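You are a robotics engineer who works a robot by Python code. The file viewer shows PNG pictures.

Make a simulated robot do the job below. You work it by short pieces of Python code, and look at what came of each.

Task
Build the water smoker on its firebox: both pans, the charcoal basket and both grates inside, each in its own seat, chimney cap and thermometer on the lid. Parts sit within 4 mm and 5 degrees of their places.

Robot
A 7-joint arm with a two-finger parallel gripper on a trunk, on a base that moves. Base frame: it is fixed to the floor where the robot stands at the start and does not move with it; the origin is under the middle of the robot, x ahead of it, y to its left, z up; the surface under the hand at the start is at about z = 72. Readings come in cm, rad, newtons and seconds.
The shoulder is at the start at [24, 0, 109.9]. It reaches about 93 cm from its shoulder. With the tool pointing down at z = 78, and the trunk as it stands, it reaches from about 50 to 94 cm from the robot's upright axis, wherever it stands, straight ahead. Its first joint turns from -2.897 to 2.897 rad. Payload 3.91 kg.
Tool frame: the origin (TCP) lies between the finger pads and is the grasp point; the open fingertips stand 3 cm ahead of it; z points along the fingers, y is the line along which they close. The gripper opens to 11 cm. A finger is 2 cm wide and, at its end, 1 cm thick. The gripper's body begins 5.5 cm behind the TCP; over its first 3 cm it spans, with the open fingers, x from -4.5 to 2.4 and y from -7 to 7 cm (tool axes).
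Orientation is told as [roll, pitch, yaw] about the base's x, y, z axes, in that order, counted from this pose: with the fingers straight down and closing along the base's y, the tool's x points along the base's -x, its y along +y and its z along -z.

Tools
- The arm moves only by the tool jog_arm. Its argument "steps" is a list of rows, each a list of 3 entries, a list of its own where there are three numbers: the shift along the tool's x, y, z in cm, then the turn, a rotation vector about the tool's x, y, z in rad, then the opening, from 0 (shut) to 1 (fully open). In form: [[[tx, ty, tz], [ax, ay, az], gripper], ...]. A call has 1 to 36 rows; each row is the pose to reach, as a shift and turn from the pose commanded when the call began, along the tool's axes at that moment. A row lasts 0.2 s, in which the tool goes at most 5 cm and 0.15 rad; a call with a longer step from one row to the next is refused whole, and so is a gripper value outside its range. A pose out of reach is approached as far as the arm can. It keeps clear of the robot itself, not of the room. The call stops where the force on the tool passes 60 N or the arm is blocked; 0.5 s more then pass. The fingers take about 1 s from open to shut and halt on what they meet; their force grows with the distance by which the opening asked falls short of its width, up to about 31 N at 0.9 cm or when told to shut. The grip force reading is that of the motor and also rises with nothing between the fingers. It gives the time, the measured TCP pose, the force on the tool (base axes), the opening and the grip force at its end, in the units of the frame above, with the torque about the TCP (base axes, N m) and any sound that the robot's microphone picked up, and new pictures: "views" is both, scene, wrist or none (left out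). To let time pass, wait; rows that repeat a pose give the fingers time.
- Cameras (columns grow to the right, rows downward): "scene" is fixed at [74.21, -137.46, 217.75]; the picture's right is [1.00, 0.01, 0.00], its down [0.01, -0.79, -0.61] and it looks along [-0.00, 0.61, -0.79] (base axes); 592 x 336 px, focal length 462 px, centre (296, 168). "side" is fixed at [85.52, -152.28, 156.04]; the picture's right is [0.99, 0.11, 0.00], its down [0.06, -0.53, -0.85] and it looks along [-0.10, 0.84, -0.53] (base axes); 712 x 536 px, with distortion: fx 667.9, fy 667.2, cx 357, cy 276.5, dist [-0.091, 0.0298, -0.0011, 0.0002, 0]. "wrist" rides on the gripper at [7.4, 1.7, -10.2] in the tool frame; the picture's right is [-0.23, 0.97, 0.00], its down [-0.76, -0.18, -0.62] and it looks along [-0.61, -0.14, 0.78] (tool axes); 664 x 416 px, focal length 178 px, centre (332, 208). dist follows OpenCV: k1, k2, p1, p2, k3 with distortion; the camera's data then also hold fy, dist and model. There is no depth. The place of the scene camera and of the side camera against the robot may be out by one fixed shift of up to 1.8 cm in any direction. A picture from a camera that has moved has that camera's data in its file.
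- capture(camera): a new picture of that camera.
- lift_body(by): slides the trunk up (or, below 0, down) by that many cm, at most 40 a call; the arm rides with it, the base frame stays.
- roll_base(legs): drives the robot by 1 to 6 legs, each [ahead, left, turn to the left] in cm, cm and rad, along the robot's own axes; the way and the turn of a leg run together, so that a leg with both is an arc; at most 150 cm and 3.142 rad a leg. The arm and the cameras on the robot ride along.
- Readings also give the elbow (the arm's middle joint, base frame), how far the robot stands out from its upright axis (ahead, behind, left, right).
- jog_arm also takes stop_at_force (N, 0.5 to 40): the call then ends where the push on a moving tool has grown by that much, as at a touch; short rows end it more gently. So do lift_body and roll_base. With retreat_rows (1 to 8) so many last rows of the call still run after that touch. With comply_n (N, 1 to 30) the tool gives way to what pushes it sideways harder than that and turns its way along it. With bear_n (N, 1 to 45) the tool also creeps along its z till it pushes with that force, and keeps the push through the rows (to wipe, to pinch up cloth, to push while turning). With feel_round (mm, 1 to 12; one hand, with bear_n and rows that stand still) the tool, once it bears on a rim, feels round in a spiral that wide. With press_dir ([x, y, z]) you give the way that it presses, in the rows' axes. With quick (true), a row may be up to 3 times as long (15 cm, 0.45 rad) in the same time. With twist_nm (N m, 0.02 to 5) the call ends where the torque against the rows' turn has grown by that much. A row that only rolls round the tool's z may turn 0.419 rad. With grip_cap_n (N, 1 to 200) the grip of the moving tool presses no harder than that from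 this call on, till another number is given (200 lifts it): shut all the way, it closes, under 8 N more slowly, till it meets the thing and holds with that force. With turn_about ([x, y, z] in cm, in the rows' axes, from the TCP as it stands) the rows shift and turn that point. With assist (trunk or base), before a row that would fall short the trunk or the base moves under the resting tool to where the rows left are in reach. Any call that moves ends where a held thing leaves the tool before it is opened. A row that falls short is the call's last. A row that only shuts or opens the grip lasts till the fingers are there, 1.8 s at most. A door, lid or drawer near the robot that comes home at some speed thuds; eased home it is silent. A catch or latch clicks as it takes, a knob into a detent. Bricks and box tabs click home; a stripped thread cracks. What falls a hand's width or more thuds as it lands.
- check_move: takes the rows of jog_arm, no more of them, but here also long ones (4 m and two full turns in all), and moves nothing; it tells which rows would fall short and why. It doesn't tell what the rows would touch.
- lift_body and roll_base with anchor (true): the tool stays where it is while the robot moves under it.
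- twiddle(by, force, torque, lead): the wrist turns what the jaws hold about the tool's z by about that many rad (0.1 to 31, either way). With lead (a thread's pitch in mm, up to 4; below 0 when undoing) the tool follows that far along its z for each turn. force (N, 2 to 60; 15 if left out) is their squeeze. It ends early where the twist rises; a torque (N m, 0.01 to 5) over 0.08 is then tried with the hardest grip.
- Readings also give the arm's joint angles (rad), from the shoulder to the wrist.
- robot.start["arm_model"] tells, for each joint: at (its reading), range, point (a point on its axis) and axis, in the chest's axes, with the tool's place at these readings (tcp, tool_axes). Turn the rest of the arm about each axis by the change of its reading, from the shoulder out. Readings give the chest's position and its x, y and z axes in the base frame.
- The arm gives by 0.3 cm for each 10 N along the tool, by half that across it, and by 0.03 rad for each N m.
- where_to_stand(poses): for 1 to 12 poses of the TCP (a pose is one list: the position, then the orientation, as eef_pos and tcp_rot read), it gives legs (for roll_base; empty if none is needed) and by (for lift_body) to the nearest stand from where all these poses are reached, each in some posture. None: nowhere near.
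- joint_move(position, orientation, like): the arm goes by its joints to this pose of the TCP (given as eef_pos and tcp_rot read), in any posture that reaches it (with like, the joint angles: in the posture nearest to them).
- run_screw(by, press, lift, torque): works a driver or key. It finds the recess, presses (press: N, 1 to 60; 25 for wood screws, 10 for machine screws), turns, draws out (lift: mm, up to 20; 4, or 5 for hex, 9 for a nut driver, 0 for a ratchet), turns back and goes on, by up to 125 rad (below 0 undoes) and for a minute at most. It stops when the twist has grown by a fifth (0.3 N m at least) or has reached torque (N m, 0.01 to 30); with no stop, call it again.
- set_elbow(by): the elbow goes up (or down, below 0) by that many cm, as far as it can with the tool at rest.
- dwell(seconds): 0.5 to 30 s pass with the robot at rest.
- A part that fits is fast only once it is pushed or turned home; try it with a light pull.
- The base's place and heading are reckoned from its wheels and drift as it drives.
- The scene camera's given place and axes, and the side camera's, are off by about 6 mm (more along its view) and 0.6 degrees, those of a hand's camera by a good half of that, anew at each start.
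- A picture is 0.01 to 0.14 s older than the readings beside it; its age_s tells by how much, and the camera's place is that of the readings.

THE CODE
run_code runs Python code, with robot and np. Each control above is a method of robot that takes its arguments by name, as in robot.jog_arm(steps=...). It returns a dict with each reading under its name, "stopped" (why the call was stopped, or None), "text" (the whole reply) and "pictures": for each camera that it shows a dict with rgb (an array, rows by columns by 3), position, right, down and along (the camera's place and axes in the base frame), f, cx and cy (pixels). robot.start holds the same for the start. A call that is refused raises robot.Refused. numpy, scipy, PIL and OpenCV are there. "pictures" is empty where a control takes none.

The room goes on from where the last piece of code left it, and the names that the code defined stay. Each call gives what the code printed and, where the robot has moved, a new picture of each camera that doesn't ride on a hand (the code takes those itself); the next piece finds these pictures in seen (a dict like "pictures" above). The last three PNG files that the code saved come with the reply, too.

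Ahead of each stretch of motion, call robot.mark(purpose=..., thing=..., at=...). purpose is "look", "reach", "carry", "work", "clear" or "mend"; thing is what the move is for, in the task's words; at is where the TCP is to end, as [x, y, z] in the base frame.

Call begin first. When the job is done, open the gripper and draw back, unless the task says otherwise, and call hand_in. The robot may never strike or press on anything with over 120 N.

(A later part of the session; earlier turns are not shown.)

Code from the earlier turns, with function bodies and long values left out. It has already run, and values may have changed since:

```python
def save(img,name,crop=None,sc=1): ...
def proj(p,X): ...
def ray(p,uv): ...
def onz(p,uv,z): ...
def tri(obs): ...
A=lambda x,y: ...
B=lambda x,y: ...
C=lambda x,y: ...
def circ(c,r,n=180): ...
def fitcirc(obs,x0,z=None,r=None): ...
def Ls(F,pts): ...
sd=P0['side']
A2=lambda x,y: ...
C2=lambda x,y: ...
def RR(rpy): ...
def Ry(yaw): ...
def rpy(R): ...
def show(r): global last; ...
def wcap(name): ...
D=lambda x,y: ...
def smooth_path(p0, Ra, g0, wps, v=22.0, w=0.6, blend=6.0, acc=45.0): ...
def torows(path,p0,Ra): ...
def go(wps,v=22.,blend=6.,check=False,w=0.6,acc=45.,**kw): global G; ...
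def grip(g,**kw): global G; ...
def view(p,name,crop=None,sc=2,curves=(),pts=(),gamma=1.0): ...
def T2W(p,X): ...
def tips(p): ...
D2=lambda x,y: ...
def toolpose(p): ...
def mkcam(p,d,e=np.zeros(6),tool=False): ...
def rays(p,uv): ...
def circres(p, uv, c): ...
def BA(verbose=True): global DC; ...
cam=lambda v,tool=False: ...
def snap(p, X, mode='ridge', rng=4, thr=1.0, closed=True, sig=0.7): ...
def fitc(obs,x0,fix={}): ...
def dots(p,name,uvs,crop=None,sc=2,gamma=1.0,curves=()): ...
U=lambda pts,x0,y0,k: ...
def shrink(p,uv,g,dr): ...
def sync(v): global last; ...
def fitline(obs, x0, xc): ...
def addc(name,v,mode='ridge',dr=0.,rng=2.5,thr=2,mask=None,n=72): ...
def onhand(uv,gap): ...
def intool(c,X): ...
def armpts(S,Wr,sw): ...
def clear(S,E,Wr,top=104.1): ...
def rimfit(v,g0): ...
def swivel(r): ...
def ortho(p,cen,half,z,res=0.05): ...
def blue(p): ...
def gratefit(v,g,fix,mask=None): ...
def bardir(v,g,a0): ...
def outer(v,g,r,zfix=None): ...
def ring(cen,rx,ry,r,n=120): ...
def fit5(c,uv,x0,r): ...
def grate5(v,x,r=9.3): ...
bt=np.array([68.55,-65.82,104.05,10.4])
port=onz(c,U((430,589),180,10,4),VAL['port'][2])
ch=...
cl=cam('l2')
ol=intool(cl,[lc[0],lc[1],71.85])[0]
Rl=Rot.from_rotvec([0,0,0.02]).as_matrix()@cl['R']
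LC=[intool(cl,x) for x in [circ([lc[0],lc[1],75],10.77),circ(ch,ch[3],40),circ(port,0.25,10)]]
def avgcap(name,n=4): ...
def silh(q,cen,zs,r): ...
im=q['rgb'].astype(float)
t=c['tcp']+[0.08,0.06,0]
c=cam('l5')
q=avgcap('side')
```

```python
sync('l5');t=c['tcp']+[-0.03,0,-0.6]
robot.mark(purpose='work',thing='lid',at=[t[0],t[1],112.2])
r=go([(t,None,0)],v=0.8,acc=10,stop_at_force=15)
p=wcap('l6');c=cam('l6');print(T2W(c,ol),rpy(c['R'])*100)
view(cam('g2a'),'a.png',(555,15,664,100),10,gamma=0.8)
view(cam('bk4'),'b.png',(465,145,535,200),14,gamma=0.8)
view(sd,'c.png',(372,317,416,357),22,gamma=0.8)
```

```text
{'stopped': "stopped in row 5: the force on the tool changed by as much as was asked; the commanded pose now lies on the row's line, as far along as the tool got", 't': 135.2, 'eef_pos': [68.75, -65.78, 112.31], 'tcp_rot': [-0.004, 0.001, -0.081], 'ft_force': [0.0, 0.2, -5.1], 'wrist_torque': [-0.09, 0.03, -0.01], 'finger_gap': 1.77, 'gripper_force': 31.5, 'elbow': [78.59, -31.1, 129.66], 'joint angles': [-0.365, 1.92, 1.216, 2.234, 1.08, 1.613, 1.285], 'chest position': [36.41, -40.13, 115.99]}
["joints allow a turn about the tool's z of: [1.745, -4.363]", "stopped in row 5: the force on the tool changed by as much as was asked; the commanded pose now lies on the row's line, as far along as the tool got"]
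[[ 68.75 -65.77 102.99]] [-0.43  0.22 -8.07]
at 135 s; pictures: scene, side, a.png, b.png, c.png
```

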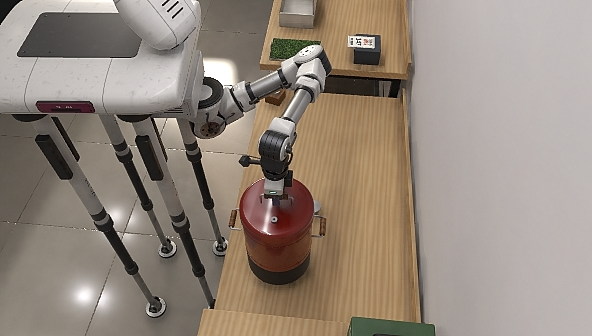

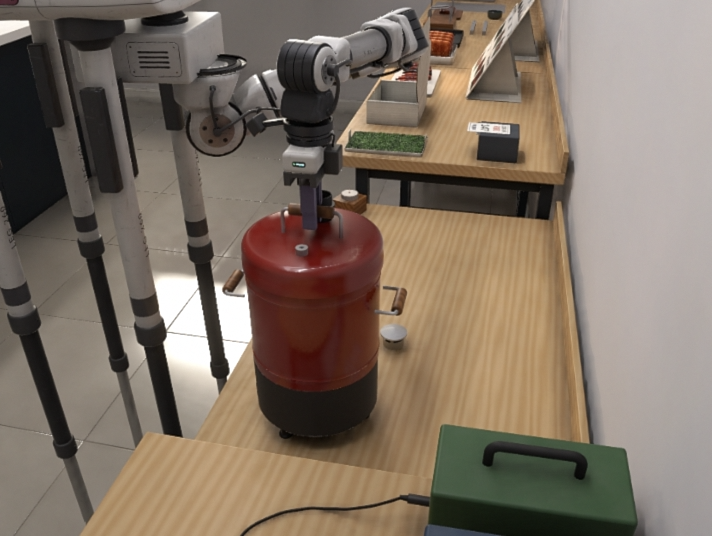

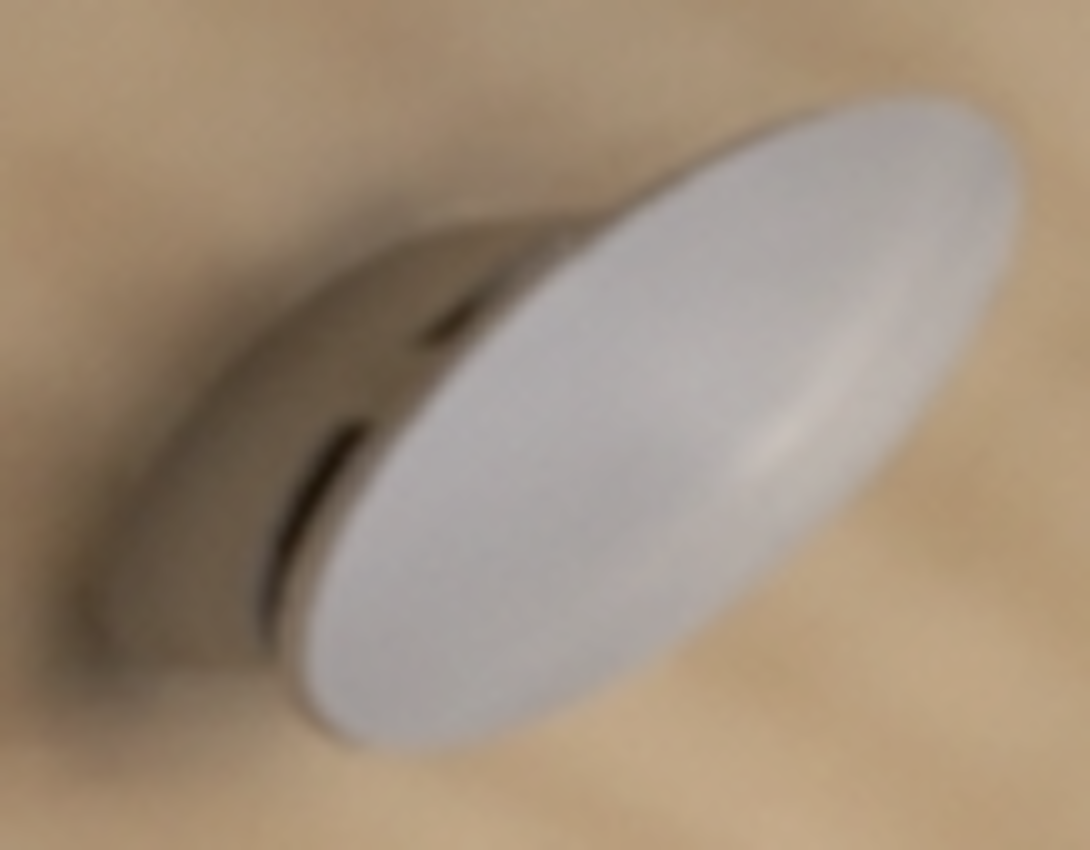

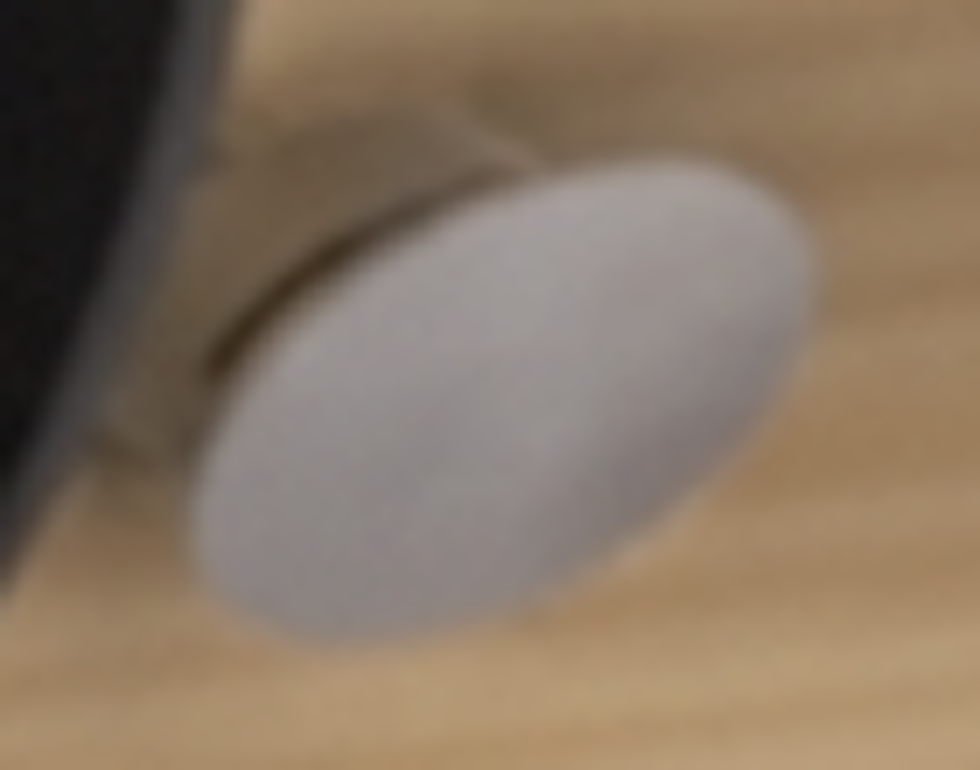

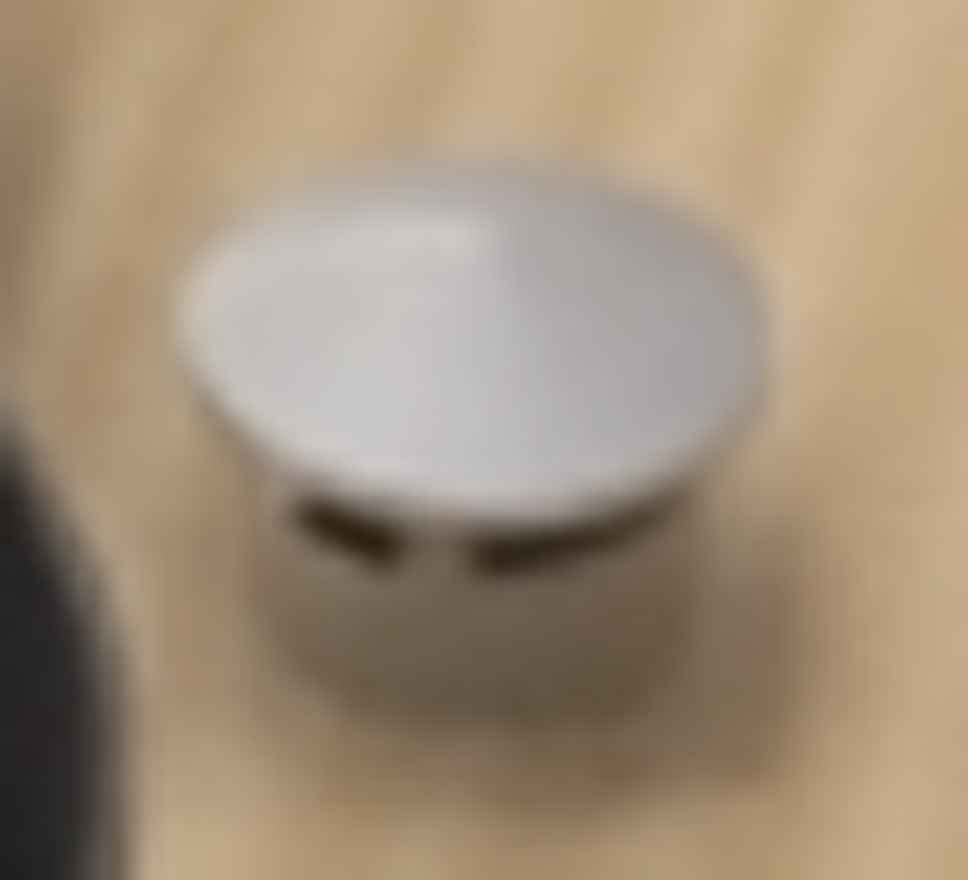

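```python
CO=[('g2a',U([(312,640),(370,480),(500,315),(700,175),(900,95),(1000,130),(1018,200),(960,350),(820,520),(620,675),(420,750),(335,722)],555,15,10)),('bk4',U([(195,510),(260,360),(400,240),(560,172),(680,158),(785,205),(815,290),(740,450),(560,595),(360,648),(235,605)],465,145,14))]
cp,e=fitc([(cam(v),u) for v,u in CO],[80.3,-44.4,74.7,2.8]);print('cap hat',cp,e)
print('sleeve',fitc([(cam('g2a'),U([(98,600),(150,480),(260,340),(400,240),(480,220)],555,15,10))],[cp[0],cp[1],71.85,2.1],{0:cp[0],1:cp[1],2:71.85}))
robot.mark(purpose='clear',thing='lid',at=[68.7,-65.8,120])
grip(0.33)
wcap('l7');c=cam('l7')
robot.mark(purpose='reach',thing='chimney cap',at=[cp[0],cp[1],76.2])
r=go([([68.7,-65.8,121],Ry(-0.08),0.33),([82,-42.5,118],None,0.6),([81.5,-43,92],None,0.72),([cp[0],cp[1],81.5],Ry(-0.08),0.72)],blend=5,v=20)
p=wcap('c1');c=cam('c1')
uv,_=snap(c,circ(cp,cp[3],60),[0.7,0,-1],4,thr=2);uv=uv[~onhand(uv,7.9)];print(fitc([(c,uv)],cp,{2:cp[2]}),fitc([(c,uv)]+[(cam(v),u) for v,u in CO],cp),c['tcp'])
view(c,'a.png',(230,90,440,240),5,curves=[circ(cp,cp[3],60)])
```

```text
cap hat [ 80.48 -45.06  74.86   2.68] 0.28
sleeve (array([ 80.48, -45.06,  71.85,   2.05]), np.float64(0.43))
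{'stopped': None, 't': 135.9, 'eef_pos': [68.76, -65.79, 112.32], 'tcp_rot': [-0.004, 0.001, -0.081], 'ft_force': [0.5, 0.5, 0.3], 'wrist_torque': [-0.02, 0.03, 0.01], 'finger_gap': 3.67, 'gripper_force': 0.0, 'elbow': [78.81, -30.98, 129.57], 'joint angles': [-0.365, 1.92, 1.216, 2.234, 1.08, 1.613, 1.285], 'chest position': [36.4, -40.12, 116.01]}
['mean force: [0.05, -0.22, -1.39]', "joints allow a turn about the tool's z of: [1.745, -4.363]"]
{'stopped': None, 't': 140.5, 'eef_pos': [80.53, -45.14, 81.56], 'tcp_rot': [0.003, -0.005, -0.08], 'ft_force': [0.3, 0.2, 0.0], 'wrist_torque': [-0.04, 0.0, 0.02], 'finger_gap': 7.98, 'gripper_force': 0.1, 'elbow': [68.18, -11.86, 110.23], 'joint angles': [-0.99, 1.454, 1.944, 2.258, 1.911, 1.365, 1.897], 'chest position': [36.37, -40.18, 115.99]}
["joints allow a turn about the tool's z of: [1.222, -5.236]"]
(array([ 80.56, -45.01,  74.86,   2.72]), np.float64(0.06)) (array([ 80.55, -45.01,  74.87,   2.71]), np.float64(0.1)) [ 80.55 -45.    81.51]
at 141 s; pictures: scene, side, a.png
```

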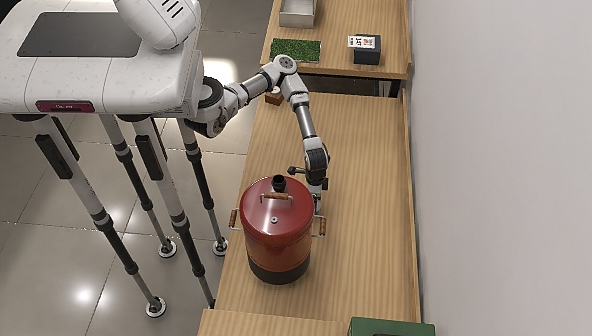

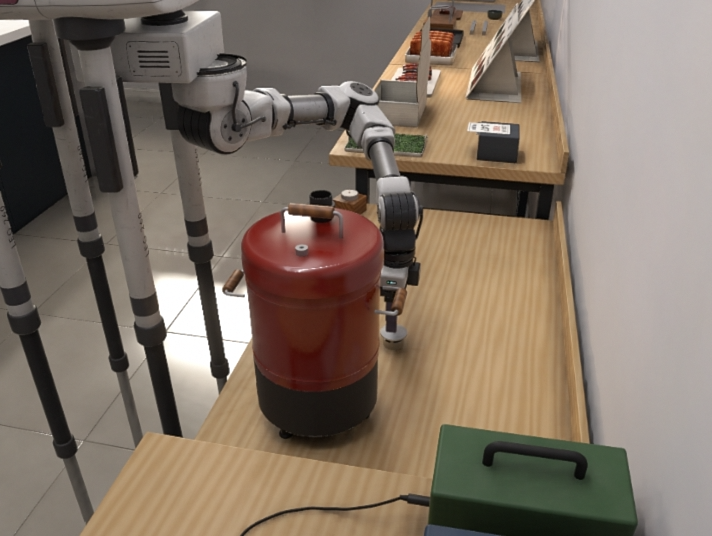

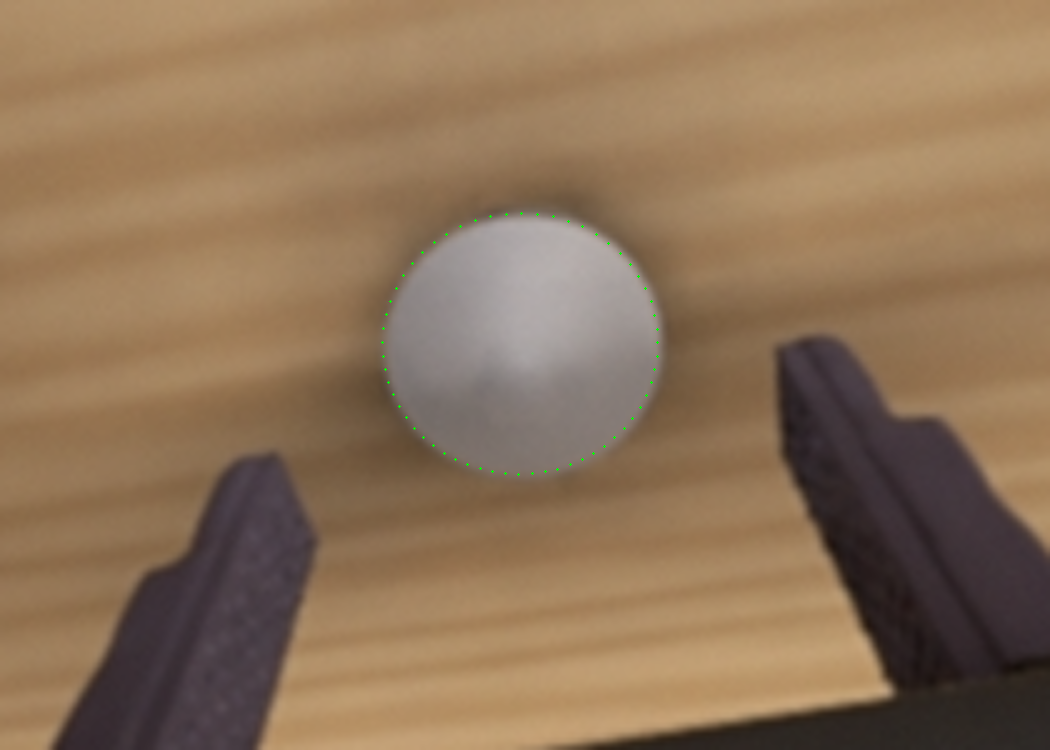

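```python
cp=np.array([80.55,-45.01,74.87,2.71]);sync('c1')
r=go([([cp[0],cp[1],76.5],Ry(-0.08),0.62)],v=9)
r=grip(0)
assert 5.0<r['finger_gap']<5.8
wcap('c2');c=cam('c2');sync('c2')
uv,_=snap(c,circ(cp,cp[3],60),[0.7,0,-1],4,thr=2);uv=uv[~onhand(uv,5.4)];g,e=fitc([(c,uv)],cp,{3:cp[3]});oc=intool(c,g[:3])[0];print(g,e,oc)
c7=cam('l7');chw=T2W(c7,intool(cl,ch[:3]))[0];pw=T2W(c7,intool(cl,port))[0];print(chw,pw)
Rc=Ry(1.48);t=chw[:2]-(Rc@oc)[:2]
robot.mark(purpose='carry',thing='chimney cap',at=[t[0],t[1],114.5])
r=go([([81,-44,86],Ry(-0.08),0),([82,-43,106],Ry(0.3),0),([79,-47,120.5],Ry(0.9),0),([t[0],t[1],120.5],Rc,0)],blend=6,v=20,acc=30)
p=wcap('c3');c=cam('c3');print(c['tcp'])
view(c,'a.png',(200,20,460,240),4.8,gamma=0.7,curves=[circ(T2W(c,oc)[0],cp[3],60),circ(chw,1.7,40),circ(pw,0.25,10)])
```

```text
{'stopped': None, 't': 141.8, 'eef_pos': [80.54, -45.16, 76.42], 'tcp_rot': [0.005, 0.006, -0.078], 'ft_force': [0.0, 0.0, 0.2], 'wrist_torque': [0.03, 0.01, -0.01], 'finger_gap': 6.97, 'gripper_force': 0.0, 'elbow': [68.69, -12.25, 107.88], 'joint angles': [-0.972, 1.388, 2.044, 2.187, 2.004, 1.311, 1.909], 'chest position': [36.37, -40.18, 115.95]}
["joints allow a turn about the tool's z of: [1.222, -5.411]"]
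{'stopped': None, 't': 143.1, 'eef_pos': [80.54, -45.16, 76.41], 'tcp_rot': [-0.001, 0.002, -0.08], 'ft_force': [0.7, 0.0, -0.2], 'wrist_torque': [0.0, -0.03, 0.01], 'finger_gap': 5.22, 'gripper_force': 31.4, 'elbow': [68.68, -12.68, 107.82], 'joint angles': [-0.976, 1.388, 2.044, 2.187, 2.004, 1.306, 1.913], 'chest position': [36.37, -40.18, 115.95]}
['mean force: [-0.04, -0.09, 0.1]', "joints allow a turn about the tool's z of: [1.222, -5.411]"]
[ 80.57 -45.04  74.79   2.71] 0.12 [-0.1  -0.02  1.72]
[ 69.25 -59.99 111.2 ] [ 68.27 -71.58 108.22]
{'stopped': None, 't': 147.8, 'eef_pos': [69.23, -60.02, 120.45], 'tcp_rot': [-0.002, -0.002, 1.478], 'ft_force': [0.1, 0.2, -1.0], 'wrist_torque': [-0.03, -0.03, -0.01], 'finger_gap': 5.22, 'gripper_force': 30.6, 'elbow': [74.75, -25.25, 132.97], 'joint angles': [-0.571, 2.005, 0.986, 2.192, 0.878, 1.737, -0.143], 'chest position': [36.41, -40.12, 115.99]}
["joints allow a turn about the tool's z of: [3.316, -2.967]"]
[ 69.24 -59.93 120.48]
at 148 s; pictures: scene, side, a.png
```

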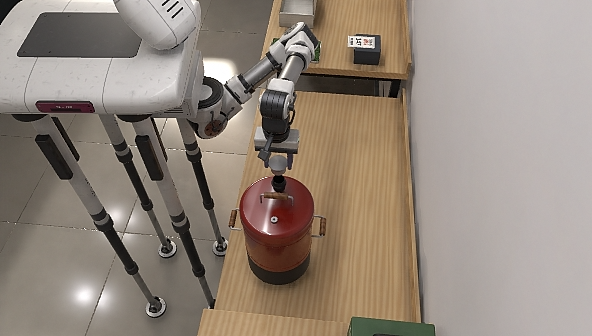

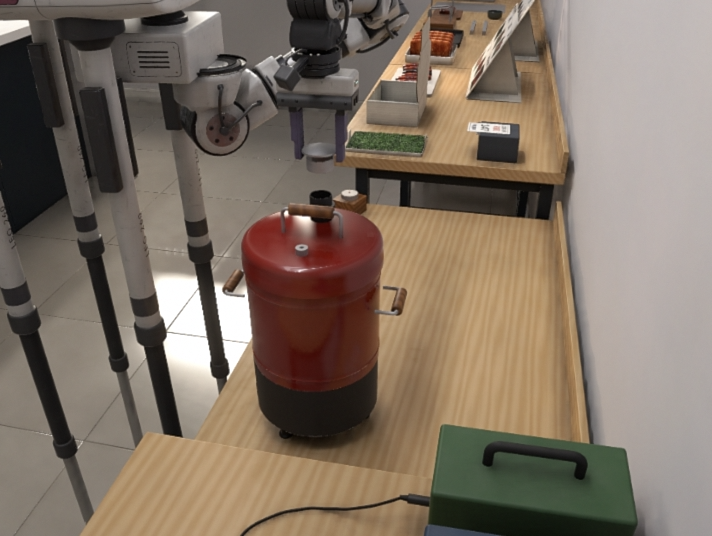

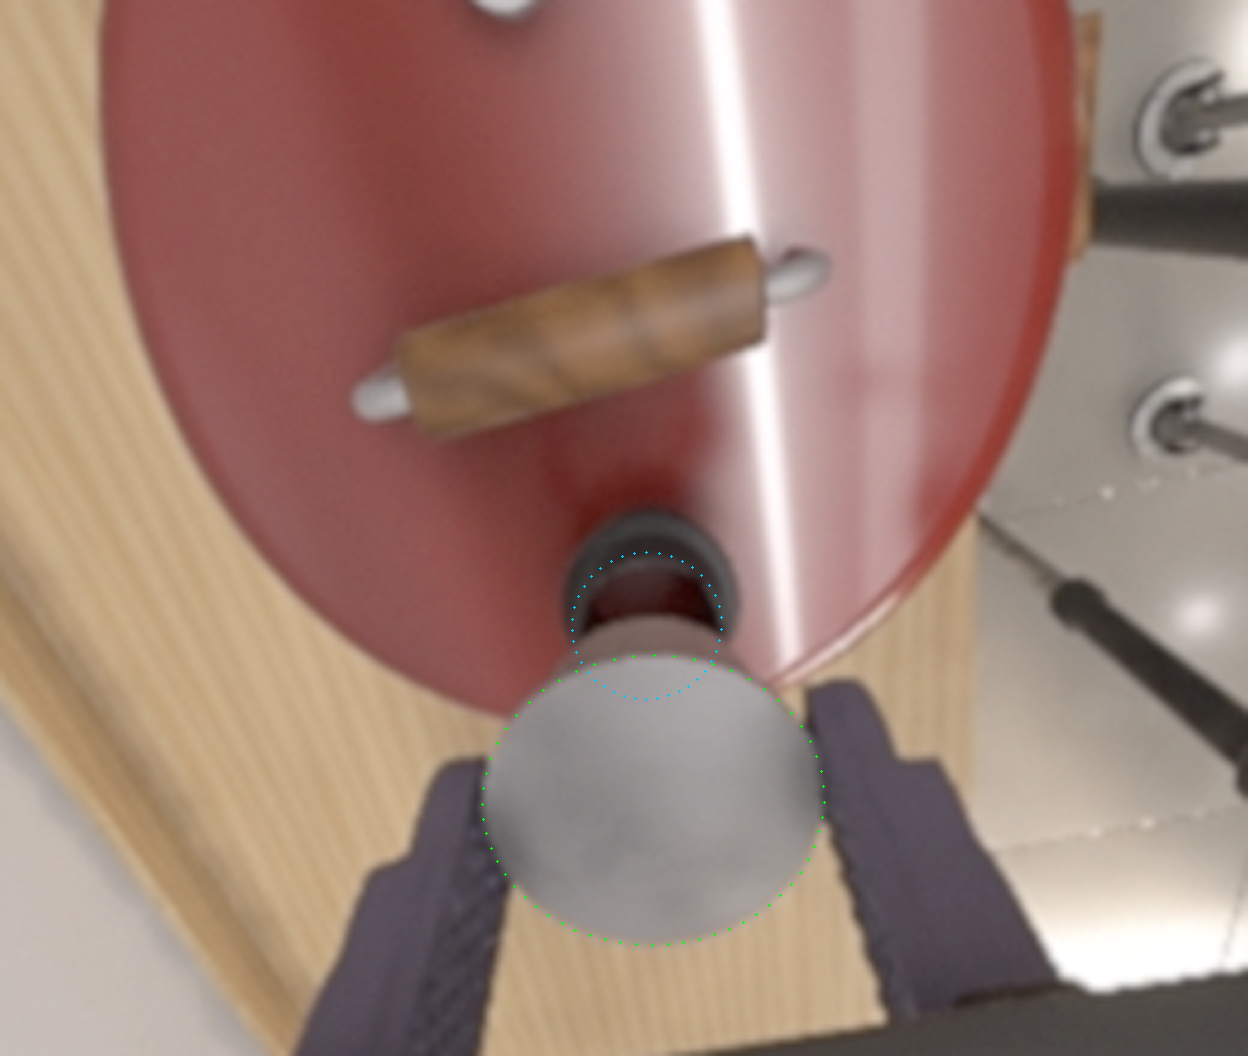

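```python
ct=cam('c3',True)
sl=np.array([oc[0],oc[1],oc[2]+2.98,2.05])
uv=U([(572,655),(590,632),(620,618),(652,613),(690,622),(720,643),(738,665)],200,20,4.8);print('sleeve',fitc([(ct,uv)],sl,{2:sl[2]}),fitc([(ct,uv)],sl,{2:sl[2],3:2.08}))
col,e=fitc([(c,U([(563,600),(572,555),(605,518),(650,505),(695,518),(728,555),(739,600),(733,632)],200,20,4.8)),(cam('l7'),U([(762,335),(772,305),(800,283),(835,276),(865,287),(882,312),(768,365)],0,0,2))],[69.2,-60,109.7,2.1]);print('collar',col,e)
uv,_=snap(c,circ(col,col[3],60),'out',2.5,thr=4);uv=uv[uv[:,1]<20+630/4.8];print('collar now',fitc([(c,uv)],col,{2:col[2]}))
view(cam('c2',True),'a.png',(285,135,390,225),10,gamma=0.7,curves=[circ(oc,cp[3],60),circ(sl,2.05,60)])
view(ct,'b.png',(285,115,390,225),10,gamma=0.7,curves=[circ(oc,cp[3],60),circ(sl,2.05,60),intool(c,circ(col,col[3],50))])
q=avgcap('side');view(q,'c.png',(280,130,360,230),11,gamma=0.7)
```

```text
sleeve (array([0.38, 0.08, 4.7 , 1.72]), np.float64(0.24)) (array([ 0.02, -0.12,  4.7 ,  2.08]), np.float64(0.47))
collar [ 69.13 -60.03 109.45   2.14] 0.16
collar now (array([ 69.16, -59.86, 109.45,   2.18]), np.float64(0.23))
at 148 s; pictures: a.png, b.png, c.png
```

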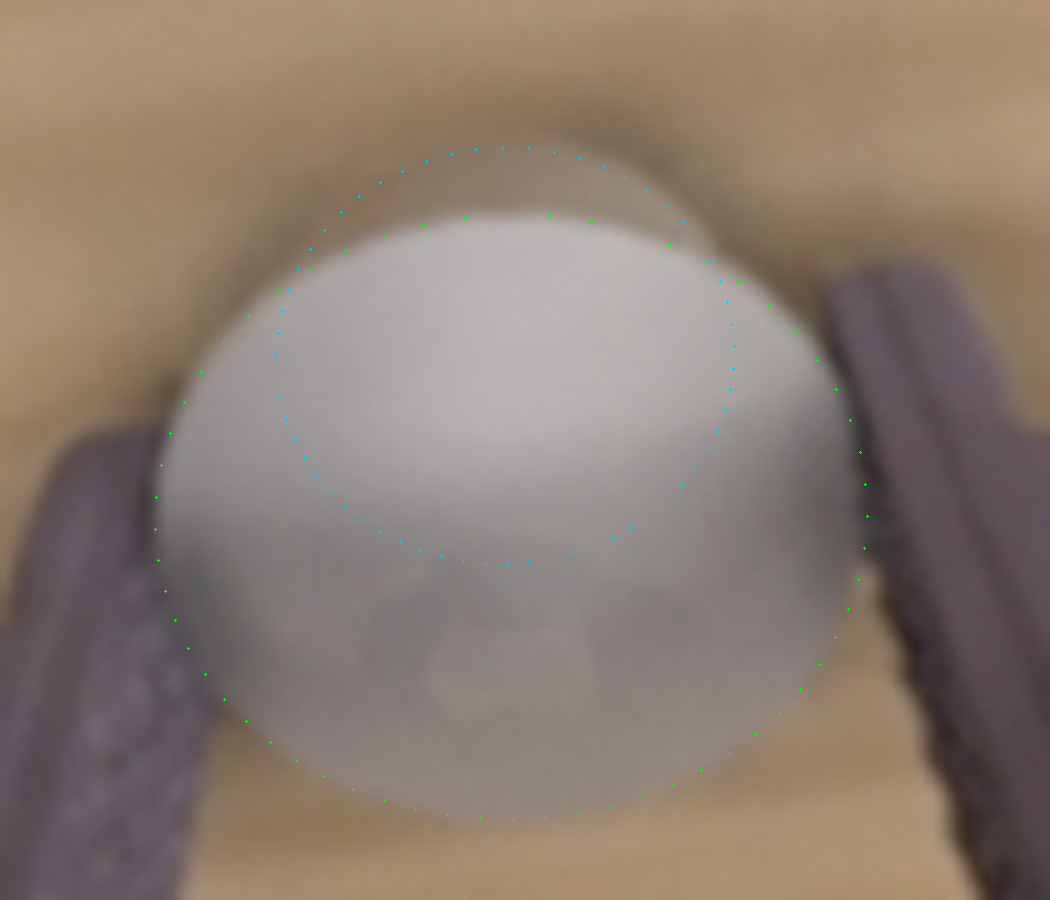

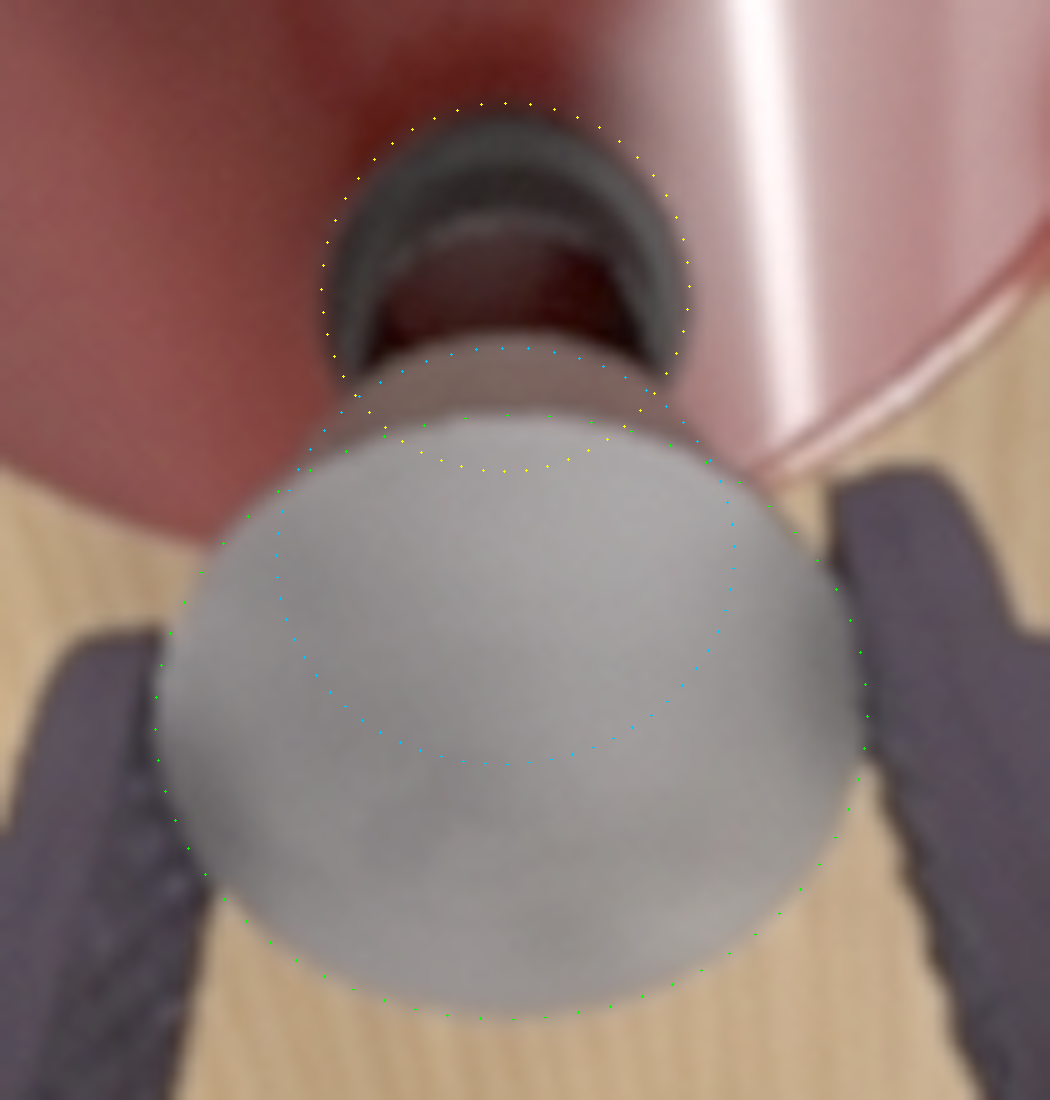

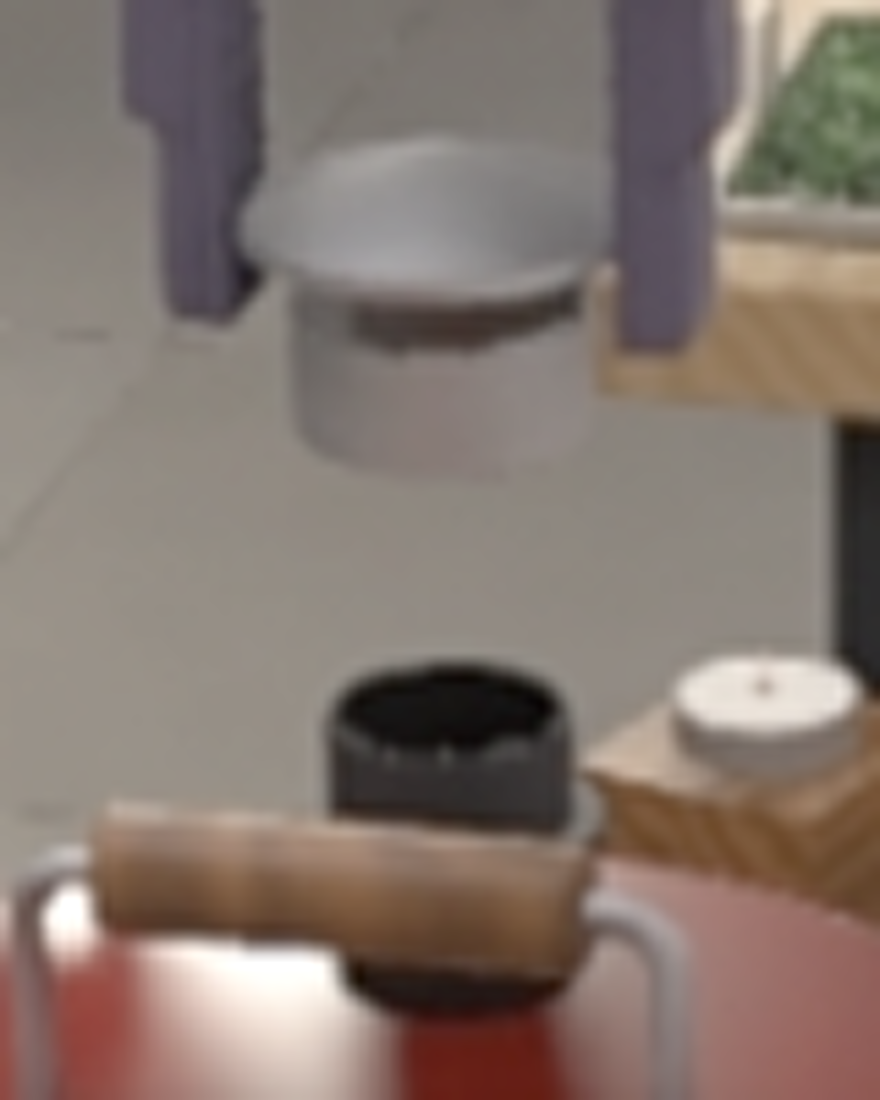

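```python
sync('c3');t=np.array([69.19,-59.95])-(Rc@oc)[:2]
r=go([([t[0],t[1],116.3],Rc,0)],v=5,acc=15)
p=wcap('c4');c=cam('c4');print(c['tcp'],'cap bottom',T2W(c,sl[:3]),rpy(c['R'])*100)
view(c,'a.png',(240,0,420,230),5.5,gamma=0.7,curves=[circ(T2W(c,oc)[0],cp[3],60),circ([69.19,-59.95,109.45],2.15,40),circ(pw,0.25,10)])
q=avgcap('side');view(q,'c.png',(280,150,360,230),12,gamma=0.7)
q2=avgcap('scene');view(q2,'b.png',(258,160,302,210),20,gamma=0.7)
```

```text
{'stopped': None, 't': 149.3, 'eef_pos': [69.05, -60.13, 116.3], 'tcp_rot': [-0.003, -0.002, 1.477], 'ft_force': [0.1, -0.1, -1.0], 'wrist_torque': [0.05, 0.02, -0.02], 'finger_gap': 5.22, 'gripper_force': 31.3, 'elbow': [75.32, -25.08, 131.59], 'joint angles': [-0.571, 1.969, 1.066, 2.272, 0.948, 1.663, -0.166], 'chest position': [36.42, -40.13, 115.99]}
["joints allow a turn about the tool's z of: [3.316, -2.967]"]
[ 69.12 -60.11 116.22] cap bottom [[ 69.16 -60.01 111.52]] [ -0.34  -0.13 147.77]
at 149 s; pictures: scene, side, a.png, c.png, b.png
```

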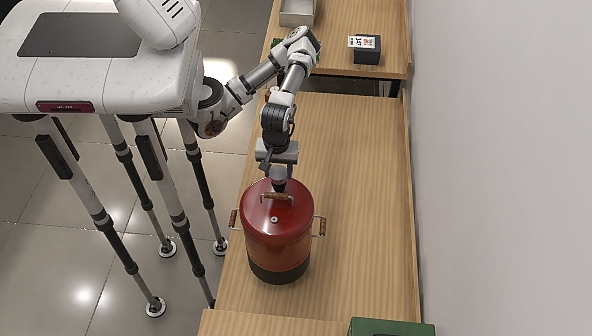

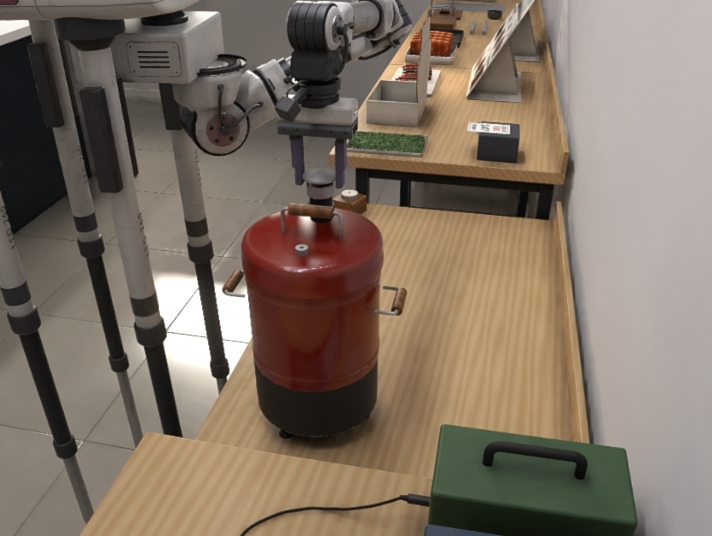

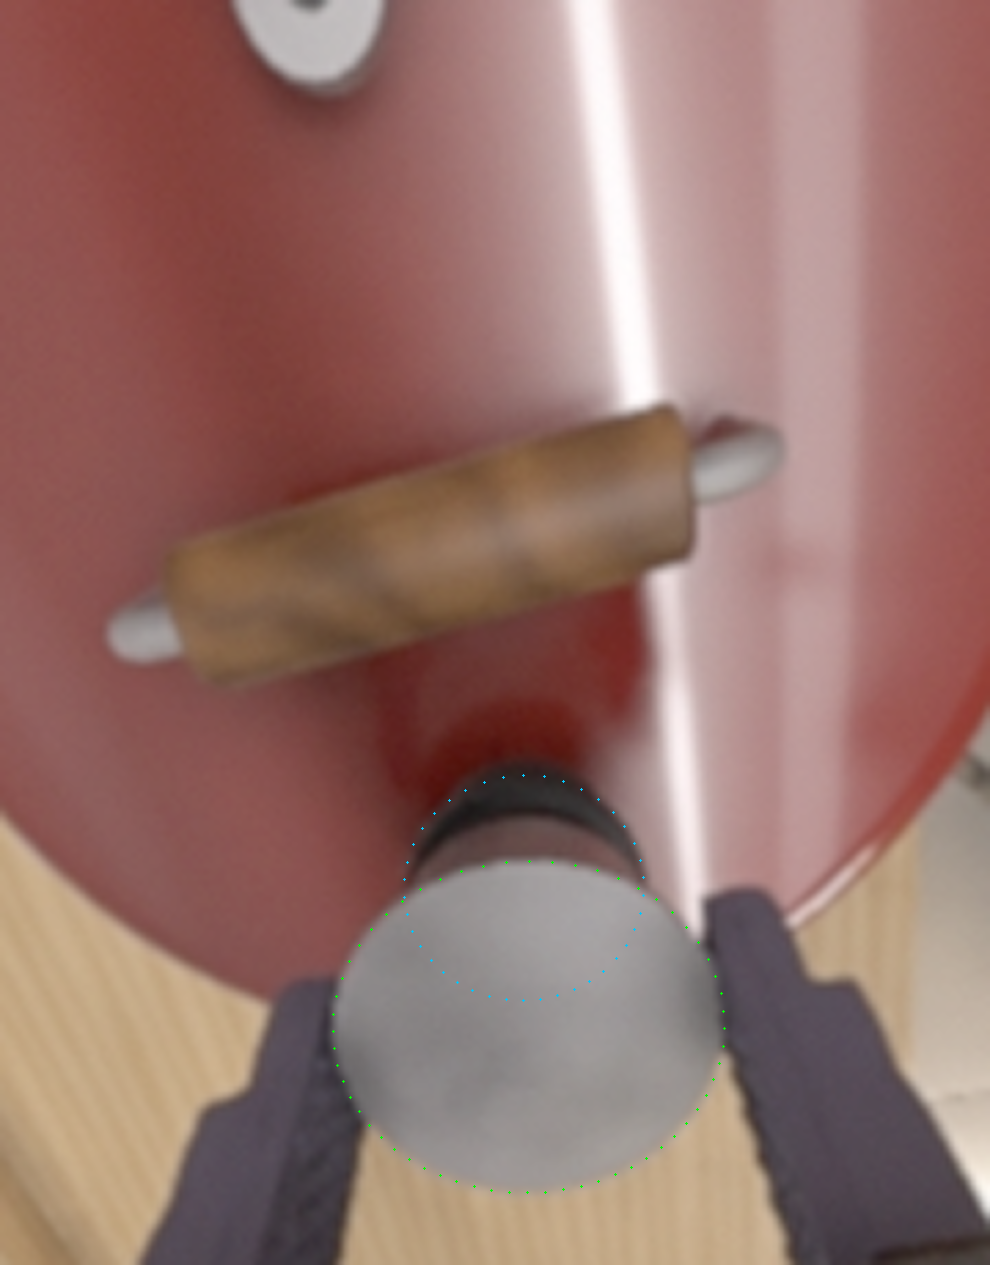

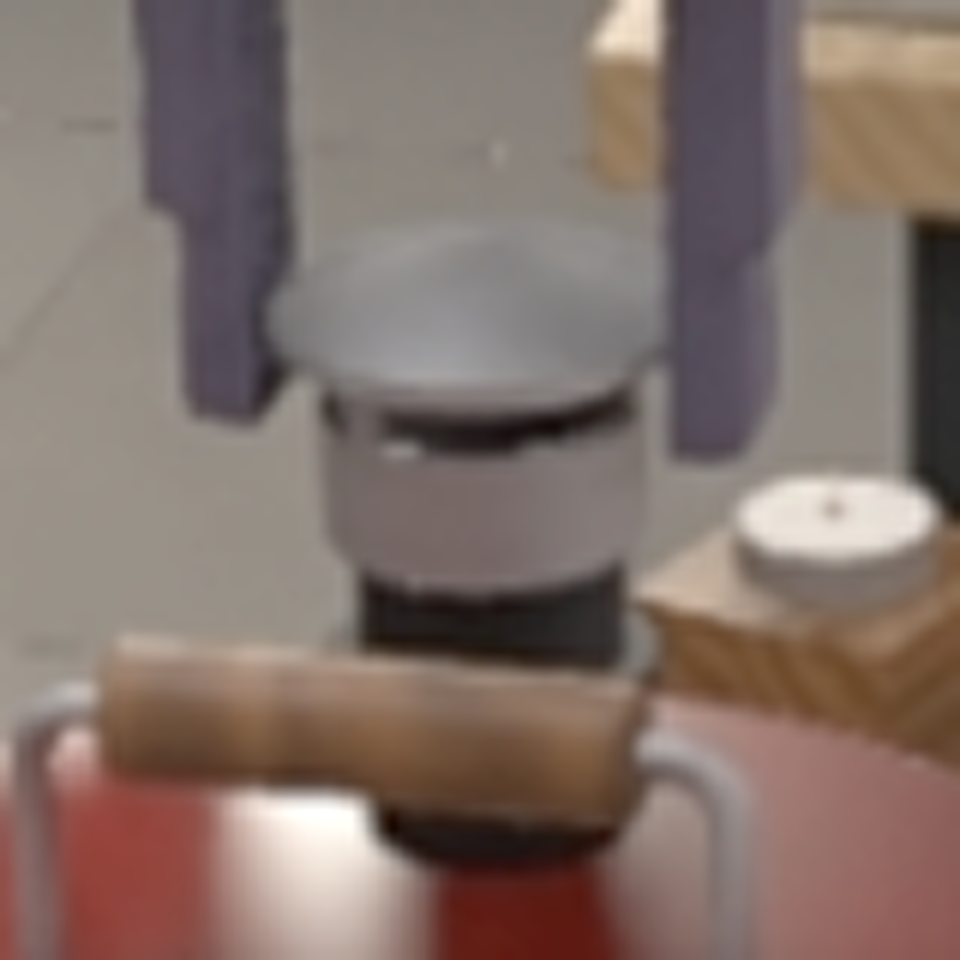

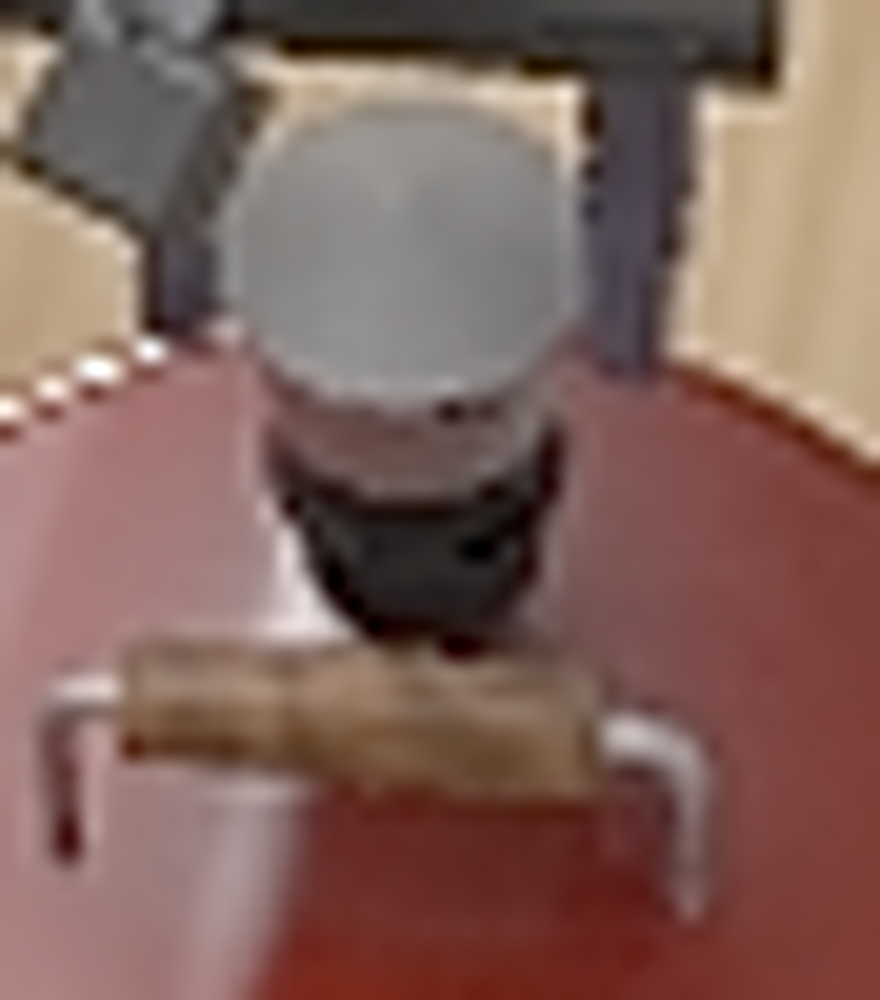

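```python
sync('c4');t=c['tcp']+[0.03,0,0]
r=go([([t[0],t[1],113.6],None,0)],v=1.2,acc=10,stop_at_force=5)
p=wcap('c5');c=cam('c5');print(c['tcp'],'cap bottom',T2W(c,sl[:3]),rpy(c['R'])*100)
view(c,'a.png',(240,0,420,230),5.5,gamma=0.7,curves=[circ(T2W(c,oc)[0],cp[3],60),circ([69.19,-59.95,109.45],2.15,40),circ(pw,0.25,10)])
q=avgcap('side');view(q,'c.png',(280,150,360,230),12,gamma=0.7)
```

```text
{'stopped': "stopped in row 9: the force on the tool changed by as much as was asked; the commanded pose now lies on the row's line, as far along as the tool got", 't': 151.7, 'eef_pos': [69.07, -60.03, 114.68], 'tcp_rot': [-0.003, -0.002, 1.477], 'ft_force': [0.4, 0.3, 1.0], 'wrist_torque': [0.0, 0.04, -0.01], 'finger_gap': 5.22, 'gripper_force': 31.3, 'elbow': [75.6, -24.95, 130.85], 'joint angles': [-0.571, 1.953, 1.101, 2.302, 0.981, 1.635, -0.175], 'chest position': [36.41, -40.12, 115.99]}
["joints allow a turn about the tool's z of: [3.316, -2.967]", "stopped in row 9: the force on the tool changed by as much as was asked; the commanded pose now lies on the row's line, as far along as the tool got"]
[ 69.   -60.03 114.64] cap bottom [[ 69.05 -59.93 109.94]] [ -0.38   0.01 147.78]
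at 152 s; pictures: scene, side, a.png, c.png
```

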